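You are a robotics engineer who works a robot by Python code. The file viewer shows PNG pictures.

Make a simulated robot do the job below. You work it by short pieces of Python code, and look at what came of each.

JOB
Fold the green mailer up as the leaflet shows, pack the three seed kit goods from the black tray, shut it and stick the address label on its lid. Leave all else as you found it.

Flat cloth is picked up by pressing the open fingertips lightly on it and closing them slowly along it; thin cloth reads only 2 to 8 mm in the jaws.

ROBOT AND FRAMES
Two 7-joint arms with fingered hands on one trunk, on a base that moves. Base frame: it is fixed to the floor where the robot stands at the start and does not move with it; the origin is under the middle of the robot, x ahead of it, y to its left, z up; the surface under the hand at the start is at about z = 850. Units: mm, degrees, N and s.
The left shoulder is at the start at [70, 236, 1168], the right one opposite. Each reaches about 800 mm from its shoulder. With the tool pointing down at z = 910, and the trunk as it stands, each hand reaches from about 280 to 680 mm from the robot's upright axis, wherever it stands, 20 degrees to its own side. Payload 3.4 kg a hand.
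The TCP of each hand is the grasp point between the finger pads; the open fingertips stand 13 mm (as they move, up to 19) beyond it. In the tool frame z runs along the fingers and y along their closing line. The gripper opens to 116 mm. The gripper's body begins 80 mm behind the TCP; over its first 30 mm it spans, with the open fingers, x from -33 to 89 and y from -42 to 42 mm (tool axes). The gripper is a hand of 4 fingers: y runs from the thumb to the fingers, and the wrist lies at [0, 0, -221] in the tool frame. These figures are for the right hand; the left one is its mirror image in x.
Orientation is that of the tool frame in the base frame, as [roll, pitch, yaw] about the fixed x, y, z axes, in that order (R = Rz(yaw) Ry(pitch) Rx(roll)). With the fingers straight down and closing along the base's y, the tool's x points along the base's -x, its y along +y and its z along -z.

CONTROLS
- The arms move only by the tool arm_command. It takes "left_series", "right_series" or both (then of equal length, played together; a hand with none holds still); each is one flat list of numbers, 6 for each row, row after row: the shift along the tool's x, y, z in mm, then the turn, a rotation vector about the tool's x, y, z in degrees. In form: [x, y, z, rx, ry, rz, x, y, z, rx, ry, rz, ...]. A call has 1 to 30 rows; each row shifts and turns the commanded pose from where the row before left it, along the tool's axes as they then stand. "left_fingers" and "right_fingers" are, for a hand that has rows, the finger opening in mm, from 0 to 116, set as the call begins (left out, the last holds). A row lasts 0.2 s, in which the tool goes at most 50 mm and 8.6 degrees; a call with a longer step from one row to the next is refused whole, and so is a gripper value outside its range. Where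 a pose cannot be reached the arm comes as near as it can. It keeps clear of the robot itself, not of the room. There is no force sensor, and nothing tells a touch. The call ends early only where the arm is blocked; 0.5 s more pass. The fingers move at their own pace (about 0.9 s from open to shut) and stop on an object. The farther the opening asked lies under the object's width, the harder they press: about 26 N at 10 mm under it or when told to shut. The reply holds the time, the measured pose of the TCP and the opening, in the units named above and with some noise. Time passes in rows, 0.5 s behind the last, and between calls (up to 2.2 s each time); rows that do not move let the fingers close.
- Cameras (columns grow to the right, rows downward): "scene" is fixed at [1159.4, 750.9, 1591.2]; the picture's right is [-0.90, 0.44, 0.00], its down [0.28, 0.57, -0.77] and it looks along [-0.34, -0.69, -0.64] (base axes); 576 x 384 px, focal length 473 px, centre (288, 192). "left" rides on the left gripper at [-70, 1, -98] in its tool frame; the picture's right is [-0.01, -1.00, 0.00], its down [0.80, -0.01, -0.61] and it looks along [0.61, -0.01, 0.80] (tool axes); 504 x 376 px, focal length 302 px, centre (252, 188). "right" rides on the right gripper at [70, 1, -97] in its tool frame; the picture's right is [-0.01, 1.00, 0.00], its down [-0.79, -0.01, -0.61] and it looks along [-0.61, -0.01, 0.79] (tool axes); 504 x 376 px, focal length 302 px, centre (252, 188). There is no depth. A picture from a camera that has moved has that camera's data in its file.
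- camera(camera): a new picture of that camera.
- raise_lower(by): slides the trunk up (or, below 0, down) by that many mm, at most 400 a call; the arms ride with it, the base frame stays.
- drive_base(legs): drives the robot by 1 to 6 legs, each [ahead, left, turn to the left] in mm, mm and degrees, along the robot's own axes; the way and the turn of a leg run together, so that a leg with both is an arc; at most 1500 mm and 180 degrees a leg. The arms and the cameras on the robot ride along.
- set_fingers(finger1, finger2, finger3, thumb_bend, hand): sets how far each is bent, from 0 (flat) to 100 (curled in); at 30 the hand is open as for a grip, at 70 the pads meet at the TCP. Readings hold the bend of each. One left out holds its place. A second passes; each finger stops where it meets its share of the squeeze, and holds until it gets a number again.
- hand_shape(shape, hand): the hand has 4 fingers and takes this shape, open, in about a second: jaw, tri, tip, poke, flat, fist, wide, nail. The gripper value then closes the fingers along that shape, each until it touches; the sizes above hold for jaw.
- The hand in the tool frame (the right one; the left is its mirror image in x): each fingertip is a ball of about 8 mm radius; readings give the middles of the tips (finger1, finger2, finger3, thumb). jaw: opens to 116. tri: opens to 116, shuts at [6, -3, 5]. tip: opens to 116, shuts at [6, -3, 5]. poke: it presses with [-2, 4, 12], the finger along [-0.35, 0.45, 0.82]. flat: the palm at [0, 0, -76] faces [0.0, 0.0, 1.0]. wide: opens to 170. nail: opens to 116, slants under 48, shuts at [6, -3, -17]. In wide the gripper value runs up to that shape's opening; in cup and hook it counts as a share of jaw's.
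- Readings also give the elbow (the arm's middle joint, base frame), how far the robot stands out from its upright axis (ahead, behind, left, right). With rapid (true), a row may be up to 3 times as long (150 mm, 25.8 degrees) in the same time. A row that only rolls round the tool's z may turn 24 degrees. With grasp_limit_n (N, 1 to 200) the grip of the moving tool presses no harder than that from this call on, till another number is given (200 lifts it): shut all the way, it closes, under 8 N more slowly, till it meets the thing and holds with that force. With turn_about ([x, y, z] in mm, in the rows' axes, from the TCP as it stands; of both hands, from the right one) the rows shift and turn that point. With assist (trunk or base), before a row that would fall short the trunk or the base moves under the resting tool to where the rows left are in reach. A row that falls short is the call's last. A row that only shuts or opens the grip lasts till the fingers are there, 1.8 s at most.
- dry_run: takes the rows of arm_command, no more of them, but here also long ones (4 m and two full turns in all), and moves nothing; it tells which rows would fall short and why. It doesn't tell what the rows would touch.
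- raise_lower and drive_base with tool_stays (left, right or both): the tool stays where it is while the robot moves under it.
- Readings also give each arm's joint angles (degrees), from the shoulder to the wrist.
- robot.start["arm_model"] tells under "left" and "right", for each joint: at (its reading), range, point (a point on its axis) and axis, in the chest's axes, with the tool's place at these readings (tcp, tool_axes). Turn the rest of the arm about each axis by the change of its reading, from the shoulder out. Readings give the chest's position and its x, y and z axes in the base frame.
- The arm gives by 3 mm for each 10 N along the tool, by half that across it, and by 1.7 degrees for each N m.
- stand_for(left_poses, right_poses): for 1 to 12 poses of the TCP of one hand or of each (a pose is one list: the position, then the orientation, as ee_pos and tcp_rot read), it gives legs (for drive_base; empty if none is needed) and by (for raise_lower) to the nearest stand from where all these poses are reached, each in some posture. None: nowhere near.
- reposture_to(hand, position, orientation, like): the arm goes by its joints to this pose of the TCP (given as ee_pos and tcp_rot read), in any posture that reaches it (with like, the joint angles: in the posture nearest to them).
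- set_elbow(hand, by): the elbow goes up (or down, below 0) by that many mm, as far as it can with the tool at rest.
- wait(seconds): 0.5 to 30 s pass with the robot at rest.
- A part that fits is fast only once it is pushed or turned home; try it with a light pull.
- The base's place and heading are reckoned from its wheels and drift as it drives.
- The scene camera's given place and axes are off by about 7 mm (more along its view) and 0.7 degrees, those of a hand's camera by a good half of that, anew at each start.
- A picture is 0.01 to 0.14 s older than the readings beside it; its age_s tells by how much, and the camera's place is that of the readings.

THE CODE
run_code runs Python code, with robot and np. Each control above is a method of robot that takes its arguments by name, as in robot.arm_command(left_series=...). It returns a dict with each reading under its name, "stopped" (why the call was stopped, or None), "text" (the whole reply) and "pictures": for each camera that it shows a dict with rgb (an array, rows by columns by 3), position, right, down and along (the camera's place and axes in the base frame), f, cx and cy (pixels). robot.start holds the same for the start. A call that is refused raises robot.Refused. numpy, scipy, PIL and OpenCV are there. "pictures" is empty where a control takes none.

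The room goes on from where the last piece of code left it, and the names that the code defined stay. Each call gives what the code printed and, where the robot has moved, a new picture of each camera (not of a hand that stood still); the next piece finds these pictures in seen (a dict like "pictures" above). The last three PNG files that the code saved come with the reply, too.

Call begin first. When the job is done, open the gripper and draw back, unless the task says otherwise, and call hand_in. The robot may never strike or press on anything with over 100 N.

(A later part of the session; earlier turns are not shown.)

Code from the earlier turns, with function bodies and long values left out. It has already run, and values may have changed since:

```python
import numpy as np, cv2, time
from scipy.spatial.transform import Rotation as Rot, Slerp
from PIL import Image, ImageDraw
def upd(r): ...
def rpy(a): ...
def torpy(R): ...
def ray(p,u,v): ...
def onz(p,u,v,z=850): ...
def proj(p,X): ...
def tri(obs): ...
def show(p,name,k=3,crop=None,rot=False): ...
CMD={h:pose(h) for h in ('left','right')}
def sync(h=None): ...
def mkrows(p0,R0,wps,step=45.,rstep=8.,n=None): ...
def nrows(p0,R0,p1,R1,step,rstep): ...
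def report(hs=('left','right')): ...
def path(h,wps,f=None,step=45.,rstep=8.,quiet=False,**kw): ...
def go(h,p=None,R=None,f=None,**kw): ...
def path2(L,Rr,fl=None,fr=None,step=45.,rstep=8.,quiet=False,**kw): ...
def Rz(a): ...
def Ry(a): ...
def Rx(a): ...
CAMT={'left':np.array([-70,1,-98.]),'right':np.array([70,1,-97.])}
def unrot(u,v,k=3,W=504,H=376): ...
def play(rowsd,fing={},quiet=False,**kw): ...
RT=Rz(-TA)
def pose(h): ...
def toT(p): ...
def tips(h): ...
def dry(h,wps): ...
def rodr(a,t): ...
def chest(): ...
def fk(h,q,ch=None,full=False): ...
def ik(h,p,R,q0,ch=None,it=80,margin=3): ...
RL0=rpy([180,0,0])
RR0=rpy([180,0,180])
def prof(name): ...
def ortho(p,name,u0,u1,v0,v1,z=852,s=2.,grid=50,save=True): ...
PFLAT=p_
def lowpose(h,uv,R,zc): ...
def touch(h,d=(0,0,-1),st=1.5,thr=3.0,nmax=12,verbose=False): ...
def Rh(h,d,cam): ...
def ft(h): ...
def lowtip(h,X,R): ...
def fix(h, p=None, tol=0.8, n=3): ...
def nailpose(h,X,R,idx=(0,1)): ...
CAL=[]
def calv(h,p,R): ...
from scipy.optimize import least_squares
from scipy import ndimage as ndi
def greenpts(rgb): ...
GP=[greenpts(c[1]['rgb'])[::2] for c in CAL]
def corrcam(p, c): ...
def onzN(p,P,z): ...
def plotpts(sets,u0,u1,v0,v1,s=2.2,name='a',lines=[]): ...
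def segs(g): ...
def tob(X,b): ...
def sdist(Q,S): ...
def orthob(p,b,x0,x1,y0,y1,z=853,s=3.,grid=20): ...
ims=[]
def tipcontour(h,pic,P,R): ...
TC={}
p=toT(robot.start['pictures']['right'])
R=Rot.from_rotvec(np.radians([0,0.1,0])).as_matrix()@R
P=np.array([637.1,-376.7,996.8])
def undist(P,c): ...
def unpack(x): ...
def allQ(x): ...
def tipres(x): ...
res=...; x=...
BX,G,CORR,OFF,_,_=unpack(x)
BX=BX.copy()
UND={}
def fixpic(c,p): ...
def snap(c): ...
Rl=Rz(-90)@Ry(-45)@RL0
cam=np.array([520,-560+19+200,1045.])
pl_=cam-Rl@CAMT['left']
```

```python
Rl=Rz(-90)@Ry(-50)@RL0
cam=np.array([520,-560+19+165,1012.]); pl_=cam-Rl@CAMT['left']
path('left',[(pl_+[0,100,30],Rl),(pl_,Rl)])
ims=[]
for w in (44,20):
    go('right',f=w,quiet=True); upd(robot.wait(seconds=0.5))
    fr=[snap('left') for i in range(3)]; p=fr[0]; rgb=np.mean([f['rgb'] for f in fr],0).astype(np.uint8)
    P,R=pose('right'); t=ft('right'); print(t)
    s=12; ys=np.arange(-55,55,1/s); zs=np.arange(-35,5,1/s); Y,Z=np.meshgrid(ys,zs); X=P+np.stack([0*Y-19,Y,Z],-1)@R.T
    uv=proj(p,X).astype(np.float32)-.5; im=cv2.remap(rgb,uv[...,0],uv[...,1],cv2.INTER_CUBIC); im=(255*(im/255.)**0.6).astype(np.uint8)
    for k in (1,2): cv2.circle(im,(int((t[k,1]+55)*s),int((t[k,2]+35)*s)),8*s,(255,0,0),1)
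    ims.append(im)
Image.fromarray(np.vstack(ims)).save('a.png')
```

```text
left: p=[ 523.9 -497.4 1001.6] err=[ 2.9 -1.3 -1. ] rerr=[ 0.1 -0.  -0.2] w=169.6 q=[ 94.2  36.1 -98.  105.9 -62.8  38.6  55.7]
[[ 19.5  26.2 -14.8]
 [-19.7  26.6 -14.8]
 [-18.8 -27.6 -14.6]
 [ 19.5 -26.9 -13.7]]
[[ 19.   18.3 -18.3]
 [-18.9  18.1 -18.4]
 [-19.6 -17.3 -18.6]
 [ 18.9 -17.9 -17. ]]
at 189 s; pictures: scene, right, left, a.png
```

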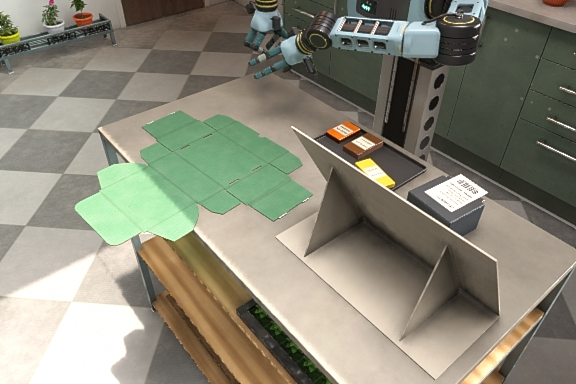

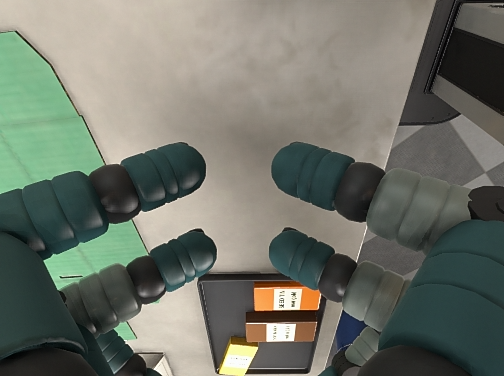

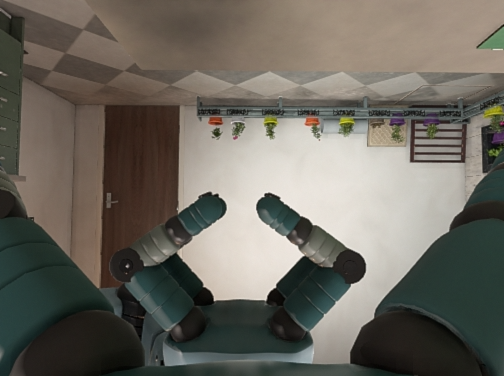

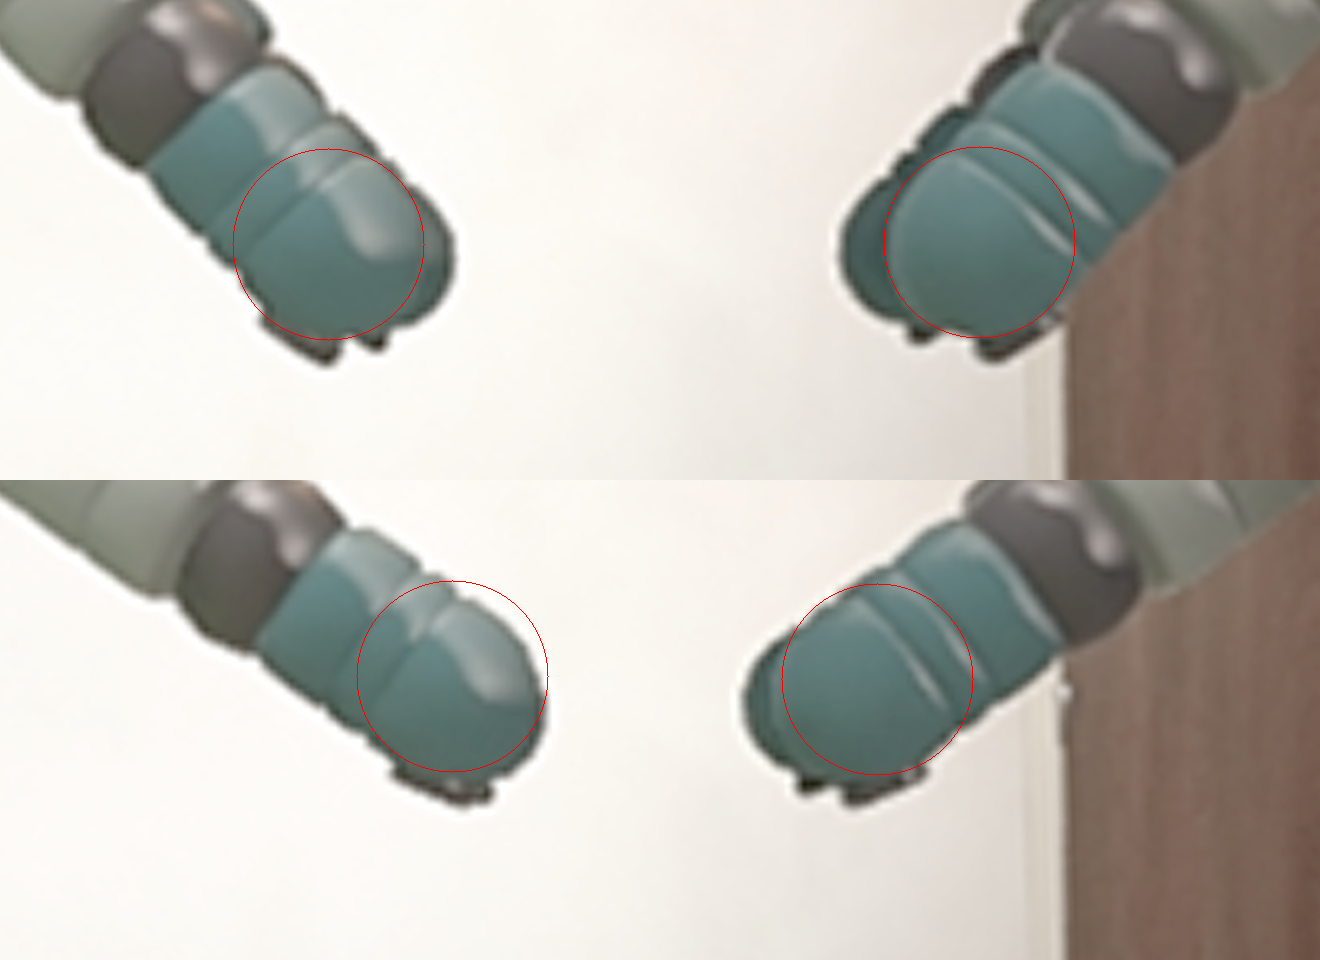

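```python
def W(b,x,y,z=0): return np.array([b[0],b[1],850.])+Rz(b[2])@np.array([x,y,z],float)
path('left',[(CMD['left'][0]+[0,120,30],CMD['left'][1])],quiet=True)
go('right',[500,-760,1030],Rz(90)@RR0,quiet=True)
upd(robot.hand_shape(shape='jaw',hand='left')); upd(robot.hand_shape(shape='jaw',hand='right'))
Rp=Rh('left',(np.sin(np.radians(48)),0.03,-np.cos(np.radians(48))),(0,0,1))
go('left',[600,-260,1020],Rh('left',(0.4,0,-0.9),(0,1,0)),f=0)
X0=W(BX,90,192,9); print(X0)
p0=X0-Rp@np.array([19,0,5.]); print(p0)
dry('left',[([700,-240,980],Rp),(p0+[0,0,40],Rp),(p0,Rp),(p0+[0,-140,0],Rp)])
```

```text
left: p=[ 600.8 -260.5 1024.5] err=[ 0.8 -0.5  4.5] rerr=[-0.   0.2  0.1] w=59.8 q=[ 113.3   48.4 -106.4  112.6  -97.1   74.5   65.1]
[ 864.4 -199.7  859. ]
[ 873.4 -199.3  876.5]
left hand would fall short: row 4 (row 4: the arm is stretched; short by 91.0 mm and 0.0 degrees; the last pose is in reach with the trunk moved by -100.0 mm; with assist the robot looks for a place from which the rows are in reach)
at 196 s; pictures: scene, right, left
```

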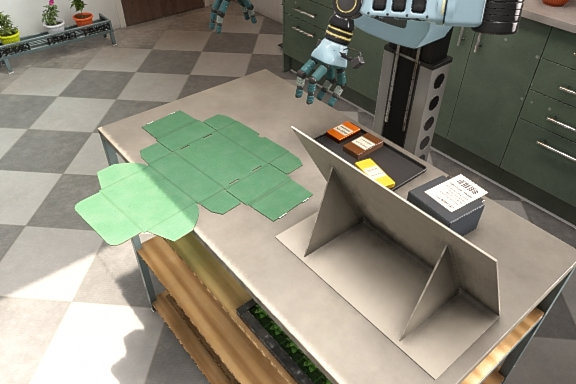

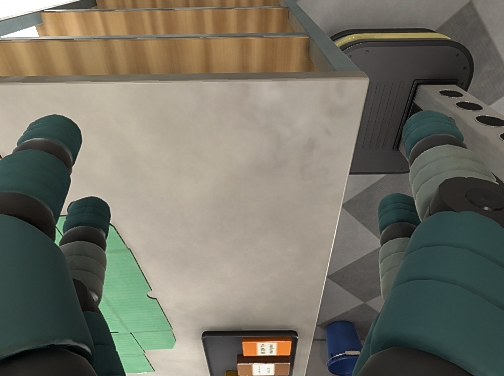

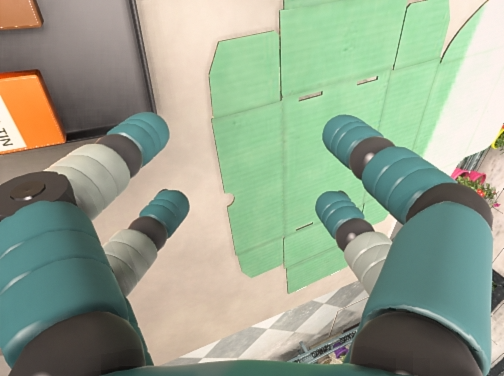

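```python
r=upd(robot.drive_base(legs=[[0,-110,0]])); print(r['stopped']); sync()
r=upd(robot.raise_lower(by=-100,tool_stays='both')); print(r['stopped']); sync(); print(chest()[0]); report()
dry('left',[([700,-260,980],Rp),(p0+[0,0,40],Rp),(p0,Rp),(p0+[0,-140,0],Rp)])
path('left',[([720,-270,980],Rp),(p0+[-10,-10,50],Rp)],f=0)
p_=snap('left'); ortho(p_,'a',740,1000,-400,-100,s=3); print(tips('left'))
```

```text
None
None
[  83.  -544.4 1072.3]
 left: p=[ 599.8 -371.7 1025.1] err=[0. 0. 0.] rerr=[0. 0. 0.] w=0.0 q=[121.6  46.  -99.7 105.3 -86.   84.6  58.6]
 right: p=[ 499.  -871.3 1031.4] err=[0. 0. 0.] rerr=[0. 0. 0.] w=116.0 q=[106.9  69.2 -77.2 104.7 -75.9 115.4  39.6]
every row is in reach
 left: p=[ 864.  -206.8  924. ] err=[ 0.6  2.5 -2.5] rerr=[-0.1  0.   0.3] w=0.0 q=[  96.3   32.4 -105.6   45.2  -93.9   39.1  -67.7]
[[ 880.7 -198.8  934.8]
 [ 854.2 -202.2  907. ]
 [ 854.5 -211.6  907.8]
 [ 878.7 -209.9  935.5]]
at 206 s; pictures: scene, right, left, a.png
```

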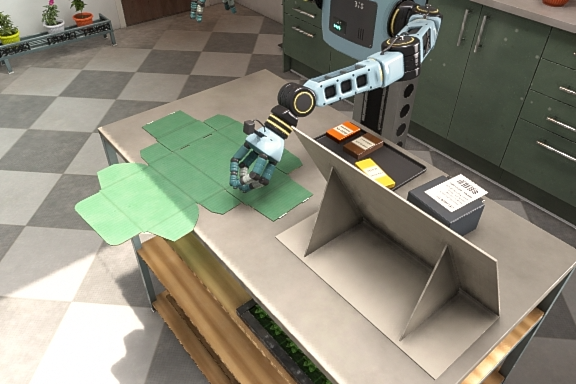

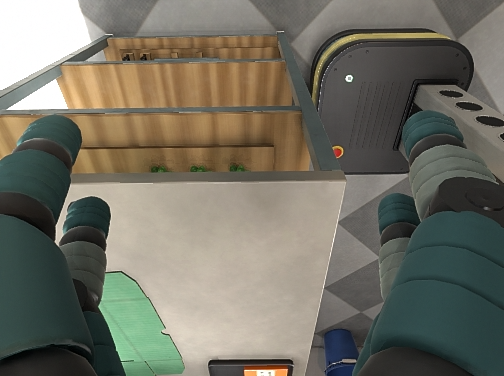

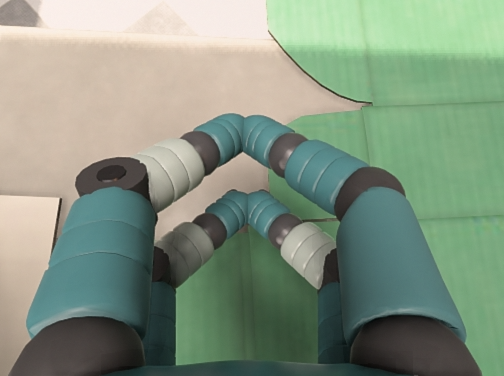

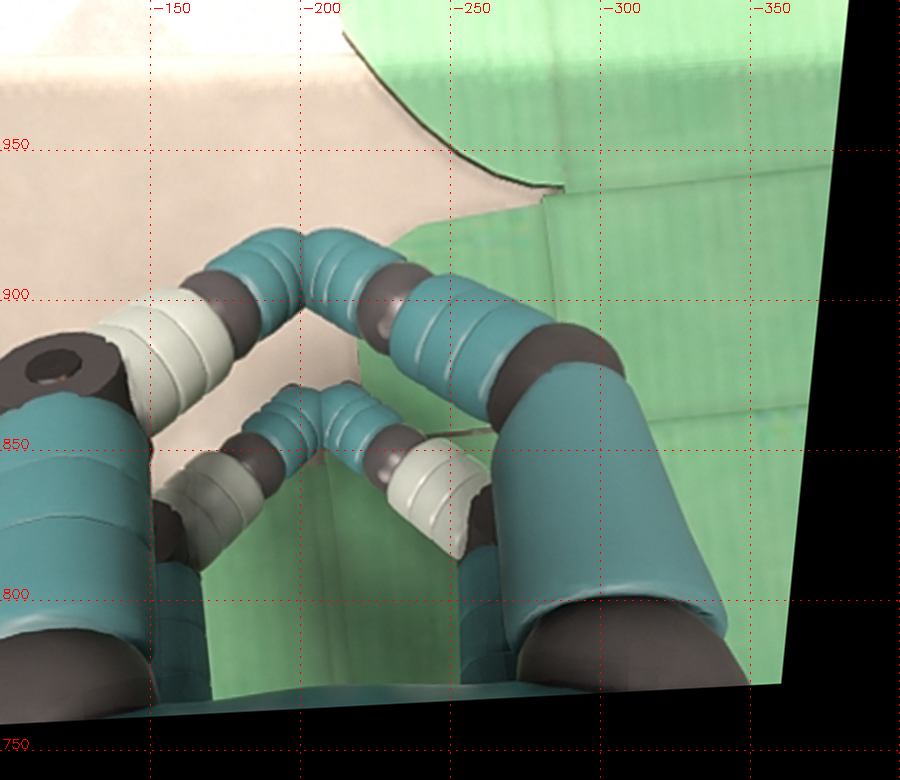

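```python
go('left',p0+[5,2,12],step=20,quiet=True); print(tips('left'))
go('left',CMD['left'][0]+[0,0,-(tips('left')[1:3,2].mean()-856)],step=5); print(tips('left'))
go('left',CMD['left'][0]+[0,-70,0],step=8); print(tips('left'))
```

```text
[[ 896.6 -187.3  896.3]
 [ 870.  -190.6  868.5]
 [ 870.4 -200.   869.3]
 [ 894.6 -198.4  897. ]]
 left: p=[ 880.8 -197.   876.1] err=[2.5 0.3 0.5] rerr=[-0.2  0.1  0.2] w=0.0 q=[  87.6   24.1 -100.2   26.9  -86.8   35.1  -81.9]
[[ 897.5 -189.1  886.8]
 [ 870.9 -192.4  859.1]
 [ 871.3 -201.8  860. ]
 [ 895.6 -200.1  887.6]]
 left: p=[ 879.7 -266.6  876. ] err=[1.3 0.7 0.4] rerr=[-0.   0.1  0.3] w=0.0 q=[  90.8   21.6 -107.1   36.7  -96.8   35.6  -61.7]
[[ 896.3 -258.7  886.8]
 [ 869.8 -262.   859. ]
 [ 870.2 -271.4  859.9]
 [ 894.4 -269.8  887.5]]
at 211 s; pictures: scene, left
```

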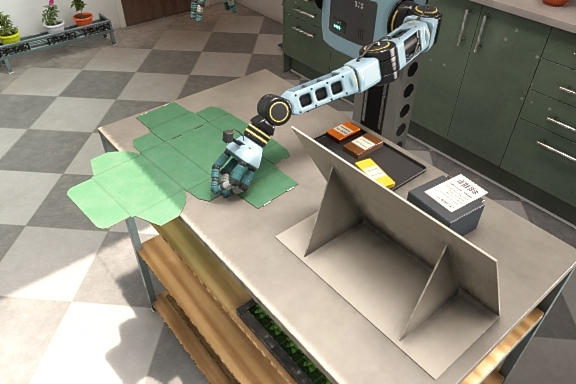

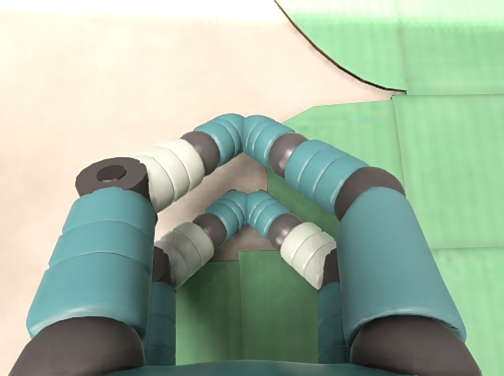

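```python
go('left',CMD['left'][0]+[-6,-70,0],step=8); print(tips('left'))
go('right',[640,-800,1010],Rz(60)@Ry(0)@RR0)
p_=snap('right'); ortho(p_,'a',600,1000,-860,-400,s=2.5)
```

```text
left: p=[ 872.7 -336.8  876.6] err=[0.3 0.5 1. ] rerr=[-0.1  0.   0.3] w=0.0 q=[  92.8   16.4 -112.2   41.7 -103.6   37.1  -46.3]
[[ 889.4 -328.9  887.4]
 [ 862.8 -332.2  859.6]
 [ 863.2 -341.6  860.4]
 [ 887.4 -340.   888.1]]
 right: p=[ 639.3 -800.3 1010.5] err=[-0.7 -0.3  0.5] rerr=[ 0. -0.  0.] w=116.0 q=[106.2  38.6 -87.   68.4 -82.8 106.6  61.4]
at 215 s; pictures: scene, right, left, a.png
```

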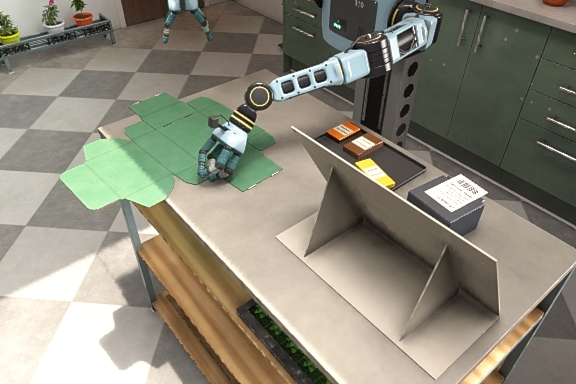

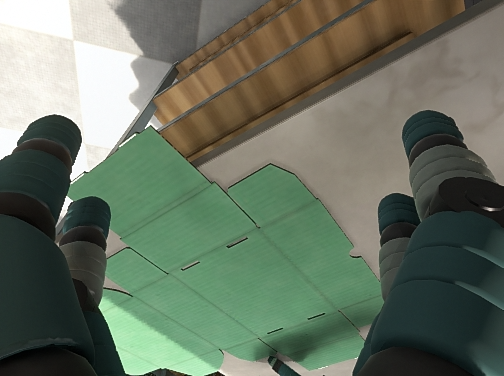

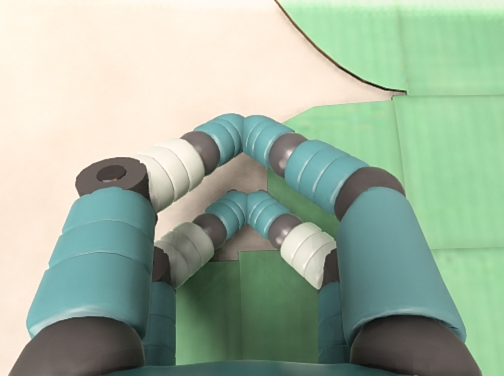

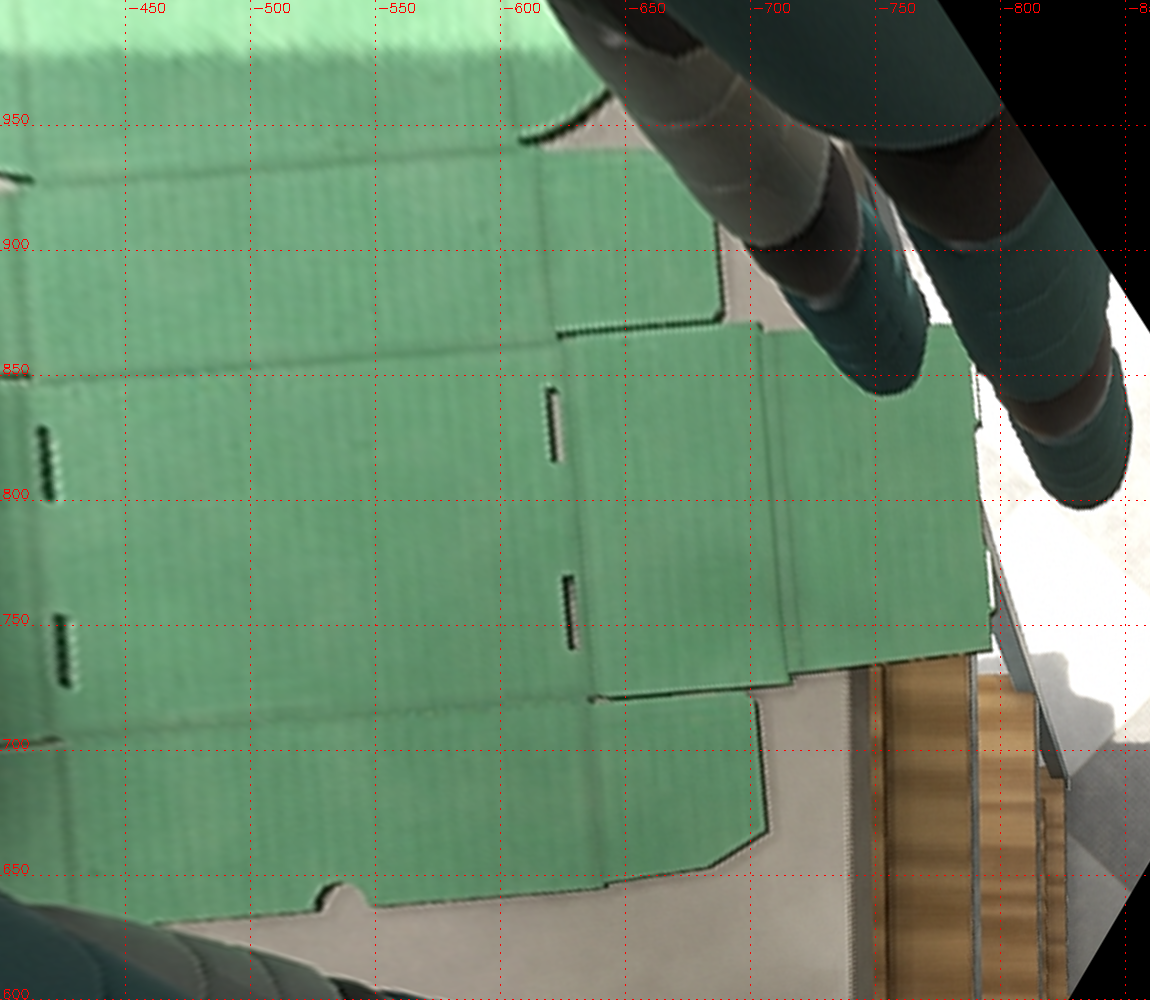

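```python
go('left',CMD['left'][0]+[-22,-78,0],step=8); print(tips('left')[1:3])
Rq=Rh('right',(np.sin(np.radians(45)),0.0,-np.cos(np.radians(45))),(0,0,1))
path('right',[([700,-820,990],Rh('right',(0.4,0,-0.9),(0.3,-1,0))),([830,-820,950],Rq)],f=116)
p_=snap('right'); ortho(p_,'a',660,1000,-940,-560,s=2.5)
```

```text
left: p=[ 852.4 -412.6  875.9] err=[2.  2.7 0.3] rerr=[0.1 0.1 0.3] w=0.0 q=[  95.3   11.3 -114.7   49.  -111.4   42.1  -30.5]
[[ 842.5 -407.9  858.9]
 [ 842.9 -417.3  859.8]]
 right: p=[ 831.8 -820.8  947. ] err=[ 1.8 -0.8 -3. ] rerr=[ 0.1 -0.2  0.2] w=116.0 q=[  95.5   38.3  -94.1   63.5 -108.6   51.1  -57. ]
at 222 s; pictures: scene, right, left, a.png
```

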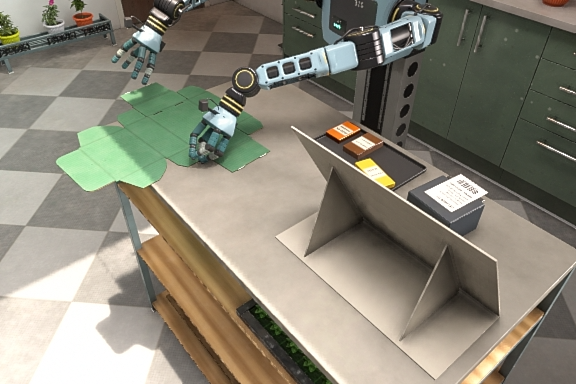

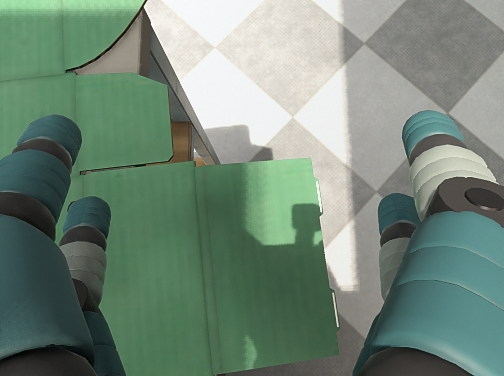

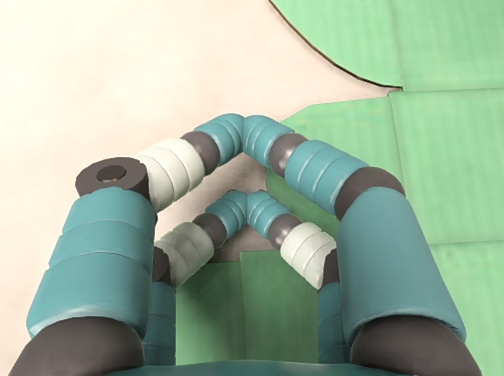

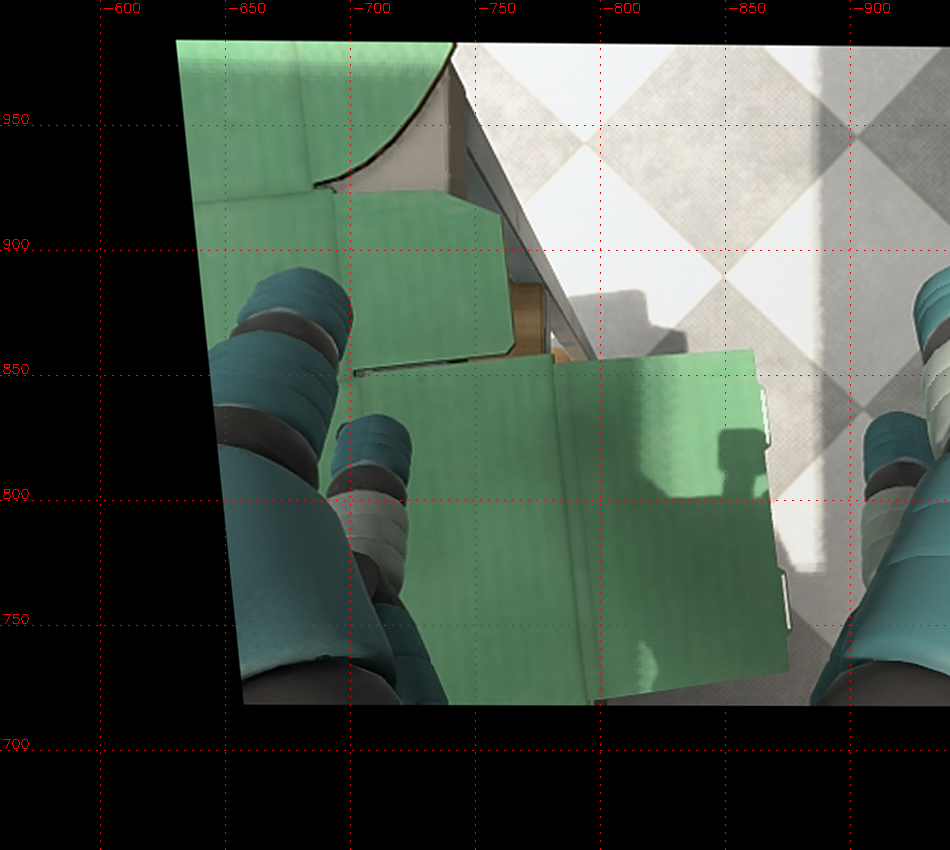

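```python
go('right',f=0,quiet=True); upd(robot.wait(seconds=0.5))
def lowpair(h,X,R):
    t=ft(h)@R.T; i=np.argsort(t[:,2])[:2]; return np.array(X,float)-t[i].mean(0)
pr0=lowpair('right',[876,-797,856],Rq)
dry('right',[(pr0,Rq)])
path('right',[pr0+[0,0,30],pr0],step=15); print(tips('right')[1:3])
go('right',pr0+[-34,0,0],step=8,quiet=True)
pl0=CMD['left'][0]
path2([(pl0+[-110,0,0],CMD['left'][1])],[(pr0+[-34-110,0,0],Rq)],step=10)
print(tips('left')[1:3],tips('right')[1:3])
```

```text
every row is in reach
 right: p=[ 889.3 -796.   869.5] err=[ 2.9 -1.  -3.3] rerr=[ 0.1 -0.2  0.1] w=0.0 q=[ 85.2  11.4 -90.8  17.8 -96.9  40.  -79.8]
[[ 878.8 -803.   852.3]
 [ 879.1 -793.   853.1]]
 left: p=[ 741.4 -413.6  877.2] err=[1.  1.7 1.6] rerr=[ 0.  -0.2  0.4] w=0.0 q=[ 106.3   28.1 -120.    92.  -128.9   53.1   -2.2]
 right: p=[ 742.3 -795.7  870.2] err=[-0.2 -0.7 -2.6] rerr=[ 0.1 -0.2  0.1] w=0.0 q=[  92.3   52.2 -101.1   94.7 -127.6   50.7  -30.7]
[[ 731.5 -409.   860.2]
 [ 731.9 -418.4  861. ]] [[ 731.8 -802.7  853. ]
 [ 732.  -792.7  853.8]]
at 233 s; pictures: scene, right, left
```

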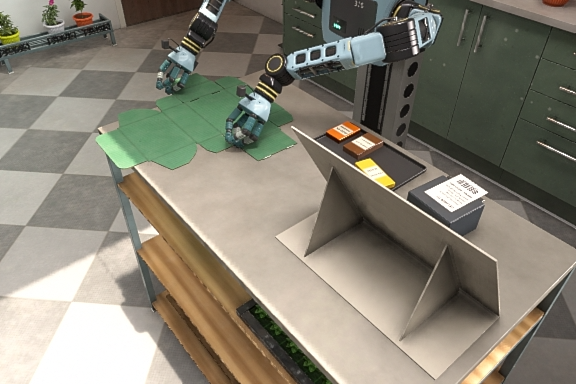

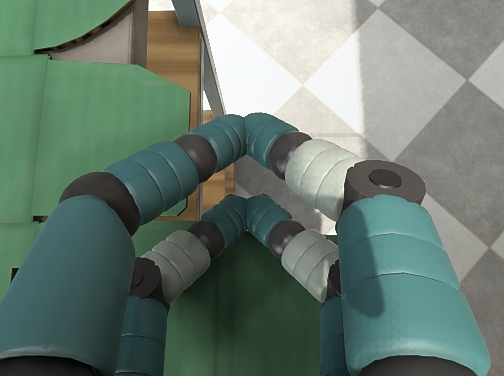

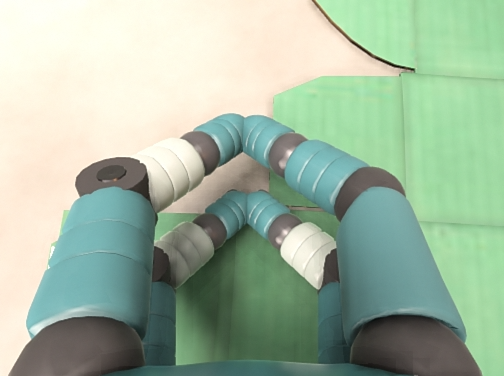

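```python
p_=fixpic('left',seen['left']); print(onz(p_,65,211,853),onz(p_,402,75,853),onz(p_,275,96,853))
tipv=onz(p_,65,211,853)[1]
if tipv<-320:
    pl0=CMD['left'][0]; pr1=CMD['right'][0]
    Rl2=Ry(15)@CMD['left'][1]; Rr2=Ry(15)@Rq
    Xl=tips('left')[1:3].mean(0); Xr=tips('right')[1:3].mean(0)
    el=pose('left')[0]-pl0; er=pose('right')[0]-pr1
    path2([(lowpair('left',Xl+[-140,0,-2],Rl2)-el,Rl2)],[(lowpair('right',Xr+[-140,0,0],Rr2)-er,Rr2)],step=10)
    print(tips('left')[1:3],tips('right')[1:3])
```

```text
[ 725.9 -331.   853. ] [ 807.  -493.1  853. ] [ 790.9 -427.3  853. ]
 left: p=[ 608.7 -417.   872.7] err=[ 4.3 -1.6  2.3] rerr=[-0.1 -0.6  0.1] w=0.0 q=[ 113.1   37.9 -118.3  116.5 -115.3   65.3   -1.8]
 right: p=[ 606.6 -798.1  870.1] err=[ 0.1 -3.1  0.7] rerr=[ 0.  -0.1  0.2] w=0.0 q=[  97.1   66.9 -100.9  119.3 -115.2   67.3  -31.6]
[[ 594.9 -412.3  858.7]
 [ 595.4 -421.7  859.4]] [[ 592.  -805.1  856.3]
 [ 592.4 -795.1  856.9]]
at 237 s; pictures: scene, right, left
```

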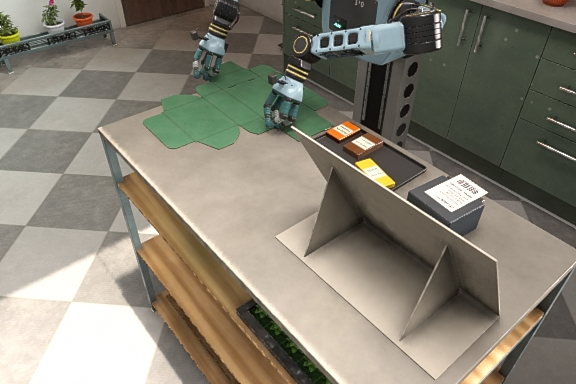

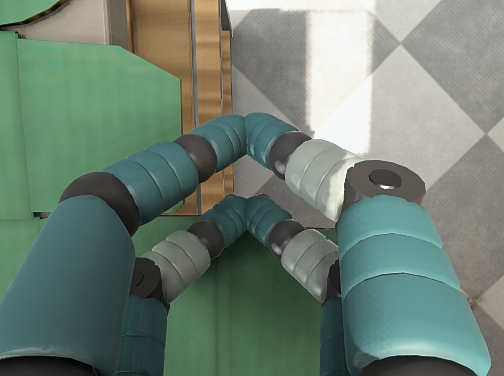

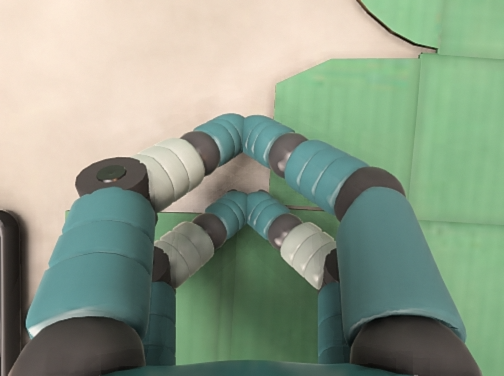

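```python
path2([(CMD['left'][0]+[8,0,15],CMD['left'][1]),([600,-420,960],Rh('left',(0.2,0,-1),(0.3,1,0)))],[(CMD['right'][0]+[10,0,15],CMD['right'][1]),([600,-800,960],Rh('right',(0.2,0,-1),(0.3,-1,0)))],quiet=True)
r=upd(robot.raise_lower(by=100)); print(r['stopped'])
r=upd(robot.drive_base(legs=[[-70,-55,0]])); print(r['stopped']); sync(); print(chest()[0])
upd(robot.hand_shape(shape='wide',hand='left'));upd(robot.hand_shape(shape='wide',hand='right'))
path2([([500,-460,1030],Rh('left',(0,0.15,-1),(0,1,0)))],[([500,-780,1030],Rh('right',(0,-0.15,-1),(0,-1,0)))])
pl_=snap('left');pr_=snap('right')
ortho(pl_,'a',330,750,-900,-280,s=2);ortho(pr_,'b',330,750,-900,-280,s=2)
```

```text
None
None
[  16.  -596.6 1174.7]
 left: p=[ 500.6 -461.  1029.7] err=[ 0.6 -1.  -0.3] rerr=[-0.2 -0.1  0.3] w=170.0 q=[ 114.4   29.1 -108.3   92.   -73.4   90.8   58.5]
 right: p=[ 498.  -780.6 1028.8] err=[-2.  -0.6 -1.2] rerr=[-0.1 -0.4  0.1] w=169.8 q=[103.6  40.5 -94.3  97.3 -84.3 100.2  56.3]
at 247 s; pictures: scene, right, left, a.png, b.png
```

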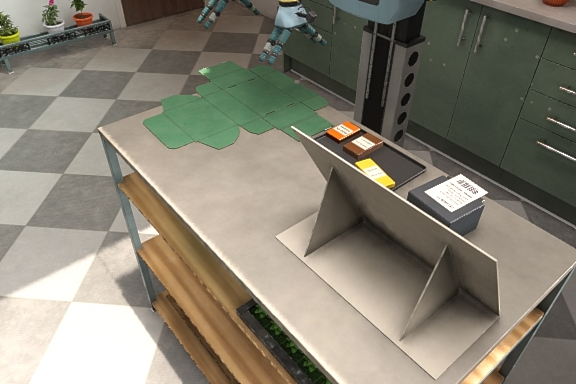

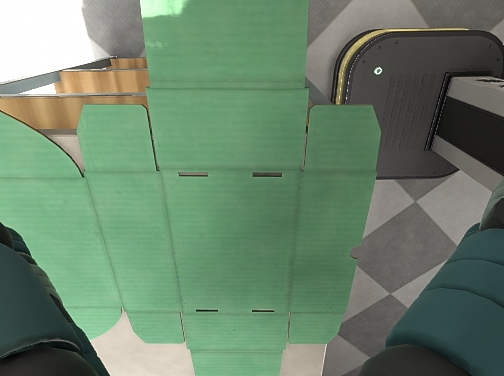

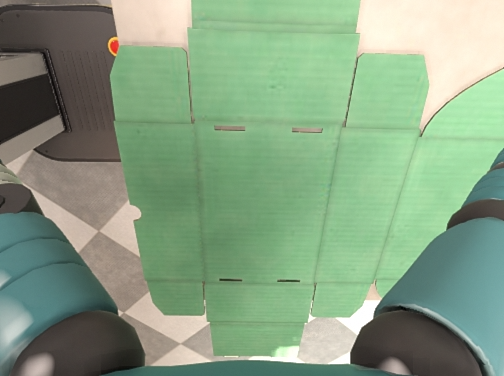

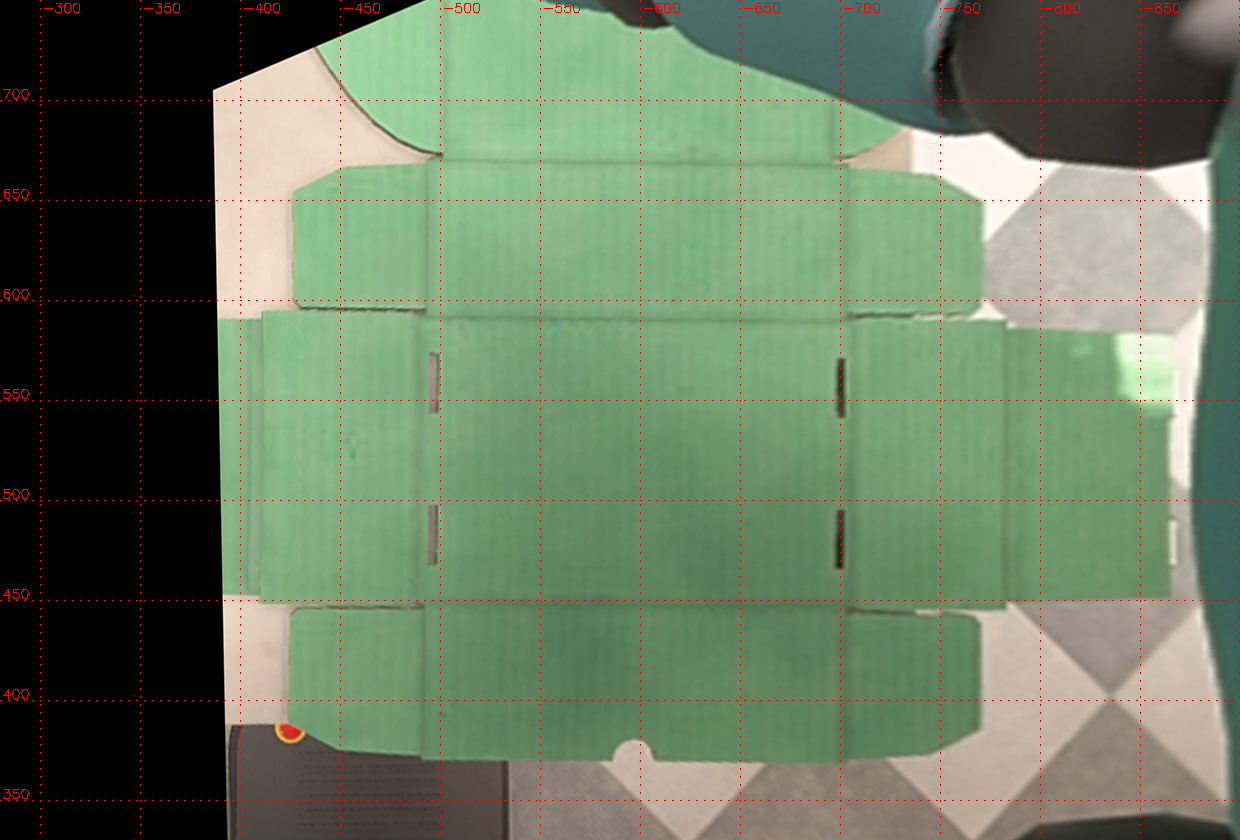

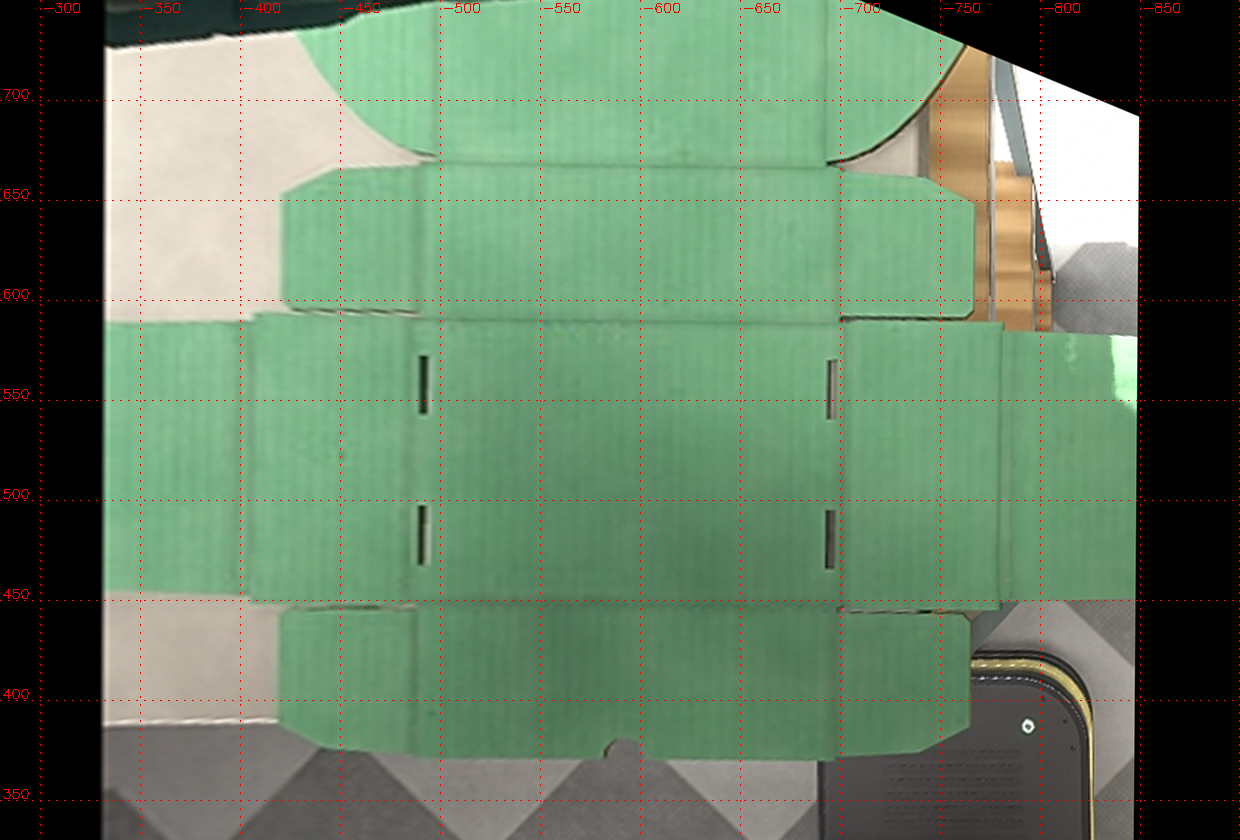

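```python
CAL2=[(h,toT(seen[h])) for h in ('left','right')]
def greenpts2(rgb):
    f=rgb.astype(float); g=(f[...,1]-(f[...,0]+f[...,2])/2)
    m=(g>16)&(f[...,1]>75)&(f[...,1]-f[...,2]>14)
    lab,n=ndi.label(m); sz=ndi.sum(m,lab,range(1,n+1)); m=np.isin(lab,1+np.where(sz>800)[0])
    cs,_=cv2.findContours(m.astype(np.uint8),cv2.RETR_EXTERNAL,cv2.CHAIN_APPROX_NONE)
    P=np.vstack([c[:,0,:] for c in cs]); P=P[(P[:,0]>5)&(P[:,0]<498)&(P[:,1]>5)&(P[:,1]<358)].astype(float)
    ms=ndi.gaussian_filter(m.astype(float),2); gy,gx=np.gradient(ms)
    N=-np.stack([gx[P[:,1].astype(int),P[:,0].astype(int)],gy[P[:,1].astype(int),P[:,0].astype(int)]],1); N/=np.linalg.norm(N,axis=1)[:,None]+1e-9
    ts=np.arange(-3,3.01,0.25); out=[]
    for p,nn in zip(P,N):
        q=p+ts[:,None]*nn; v=ndi.map_coordinates(g,[q[:,1],q[:,0]],order=1); th=(v[:3].mean()+v[-3:].mean())/2
        k=np.where((v[:-1]>=th)&(v[1:]<th))[0]
        if len(k) and v[:3].mean()-v[-3:].mean()>12:
            k=k[0]; t=ts[k]+0.25*(v[k]-th)/(v[k]-v[k+1]); out.append(p+t*nn+0.5)
    return np.array(out)
GP2=[greenpts2(c[1]['rgb']) for c in CAL2]
def allQ(x):
    b,g,C,off,rb,dz=unpack(x); out=[]
    for k,((h,pc),P) in enumerate(list(zip([c[:2] for c in CAL],GP))+list(zip(CAL2,GP2))):
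        q=corrcam(pc,C[h])
        if h=='right': q['position']=q['position']+off
        X,t=onzN(q,undist(P,C[h]),852+dz); out.append((tob(X,b if k<8 else x[32:35]),t*np.maximum(1,t/(q['position'][2]-853))**0.5/302))
    return np.vstack([o[0] for o in out]),np.concatenate([o[1] for o in out])
x=np.r_[x[:32],519.3,-595.5,-0.6]
for thr in (6,5,3,2.5):
    Q,sc_=allQ(x); t,n=sdist(Q,segs(x[3:11])); n2=np.where((t>0.03)&(t<0.97),np.abs(n),1e9); j=n2.argmin(1); ok=n2.min(1)<thr*np.maximum(1,sc_)
    s_=least_squares(res,x,loss='soft_l1'); x=s_.x; print(thr,ok.sum(),np.round(np.std(res(x)[:ok.sum()])/0.3,2),np.round(np.std(tipres(x)),2))
np.set_printoptions(precision=2); print(unpack(x),x[32:]); np.set_printoptions(precision=1)
_,G,CORR,OFF,_,DZ=unpack(x); BX=x[32:35].copy()
for h in CORR:
    U,V=np.meshgrid(np.arange(504)+.5,np.arange(376)+.5); T_=np.stack([U,V],-1); S_=T_.copy()
    for _ in range(5): S_=S_+(T_-undist(S_,CORR[h]))
    UND[h]=(S_-0.5).astype(np.float32)
# panel model (inner faces), angles in degrees
ANG=dict(F=0,B=0,eFL=0,eFR=0,eBL=0,eBR=0,L=0,R=0,sL=0,sR=0,iL=0,iR=0,lid=0,dL=0,dR=0,tuck=0)
def panels(b=None,A=None):
    b=BX if b is None else b; A=ANG if A is None else {**ANG,**A}
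    T0=(Rz(b[2]),np.array([b[0],b[1],852.]))
    def ch(T,pt,ax,a):
        Rr=rodr(np.array(ax,float),np.radians(a)); pt=np.array([pt[0],pt[1],0.]); return (T[0]@Rr,T[1]+T[0]@(pt-Rr@pt))
    T={'base':T0}; P={'base':[(-71.5,-109),(71.5,-109),(71.5,109),(-71.5,109)]}
    T['F']=ch(T0,(-71.5,0),(0,1,0),A['F']); P['F']=[(-71.5,-105.5),(-149,-105.5),(-149,-11),(-138,0),(-149,11),(-149,105.5),(-71.5,105.5)]
    T['B']=ch(T0,(71.5,0),(0,-1,0),A['B']); P['B']=[(71.5,-105.5),(149,-105.5),(149,105.5),(71.5,105.5)]
    T['lid']=ch(T['B'],(149,0),(0,-1,0),A['lid']); P['lid']=[(149,-97),(288,-97),(288,97),(149,97)]
    T['tuck']=ch(T['lid'],(288,0),(0,-1,0),A['tuck']); P['tuck']=[(288,-93),(342,-93),(353,-88),(358,-77),(358,77),(353,88),(342,93),(288,93)]
    for s,n in ((1,'L'),(-1,'R')):
        for sx,w in ((-1,'F'),(1,'B')):
            T['e'+w+n]=ch(T[w],(0,s*105.5),(s,0,0),A['e'+w+n]); P['e'+w+n]=[(sx*a,s*c) for a,c in [(75,105.5),(147,105.5),(144,147.5),(131,172),(78,172),(75,168)]]
        T[n]=ch(T0,(0,s*109),(s,0,0),A[n]); P[n]=[(-73,s*109),(-73,s*187),(73,s*187),(73,s*109)]
        T['s'+n]=ch(T[n],(0,s*187),(s,0,0),A['s'+n]); P['s'+n]=[(-69,s*187),(-69,s*193),(69,s*193),(69,s*187)]
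        T['i'+n]=ch(T['s'+n],(0,s*193),(s,0,0),A['i'+n]); P['i'+n]=[(-69,s*193),(-66,s*269),(66,s*269),(69,s*193)]
        T['d'+n]=ch(T['lid'],(0,s*97),(s,0,0),A['d'+n]); P['d'+n]=[(a,s*c) for a,c in [(150,97),(155,115),(170,138),(190,155),(212,166),(258,166),(281,97)]]
    return T,{k:np.array([[a,c,0.] for a,c in P[k]])@T[k][0].T+T[k][1] for k in P}
def overlay(p,name=None,k=2,b=None,A=None,only=None,rot=0):
    im=cv2.resize(p['rgb'],None,fx=k,fy=k,interpolation=cv2.INTER_CUBIC); _,P=panels(b,A)
    for n,X in P.items():
        if only and n not in only: continue
        for i in range(len(X)):
            S=X[i]+np.linspace(0,1,20)[:,None]*(X[(i+1)%len(X)]-X[i]); S=S[(S-p['position'])@p['along']>25]
            if len(S)>1:
                uv=proj(p,S[[0,-1]])*k; cv2.line(im,tuple(int(a) for a in uv[0]),tuple(int(a) for a in uv[1]),(255,0,0),1,cv2.LINE_AA)
    if rot: im=np.ascontiguousarray(np.rot90(im,rot))
    if name: Image.fromarray(im).save(name+'.png')
    return im
overlay(fixpic('left',seen['left']),'a');overlay(fixpic('right',seen['right']),'b');overlay(snap('scene'),'c')
```

```text
6 3083 0.89 0.76
5 3069 0.82 0.77
3 3041 0.64 0.78
2.5 3054 0.63 0.78
(array([ 795.69, -401.39,    6.24]), array([148.95, 103.61, 172.58,  67.2 , 269.77, 144.11, 148.05, 131.37]), {'left': array([ 1.27,  0.03, -1.56,  0.05,  0.25, -0.36,  1.11,  1.87]), 'right': array([ 2.31, -2.54,  2.29, -0.03,  0.34, -0.03, -1.06,  1.5 ])}, array([ 0.09, -1.72, -1.07]), np.float64(8.266994318240393), np.float64(1.389913209889168)) [ 519.32 -597.46   -0.47]
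at 247 s; pictures: a.png, b.png, c.png
```

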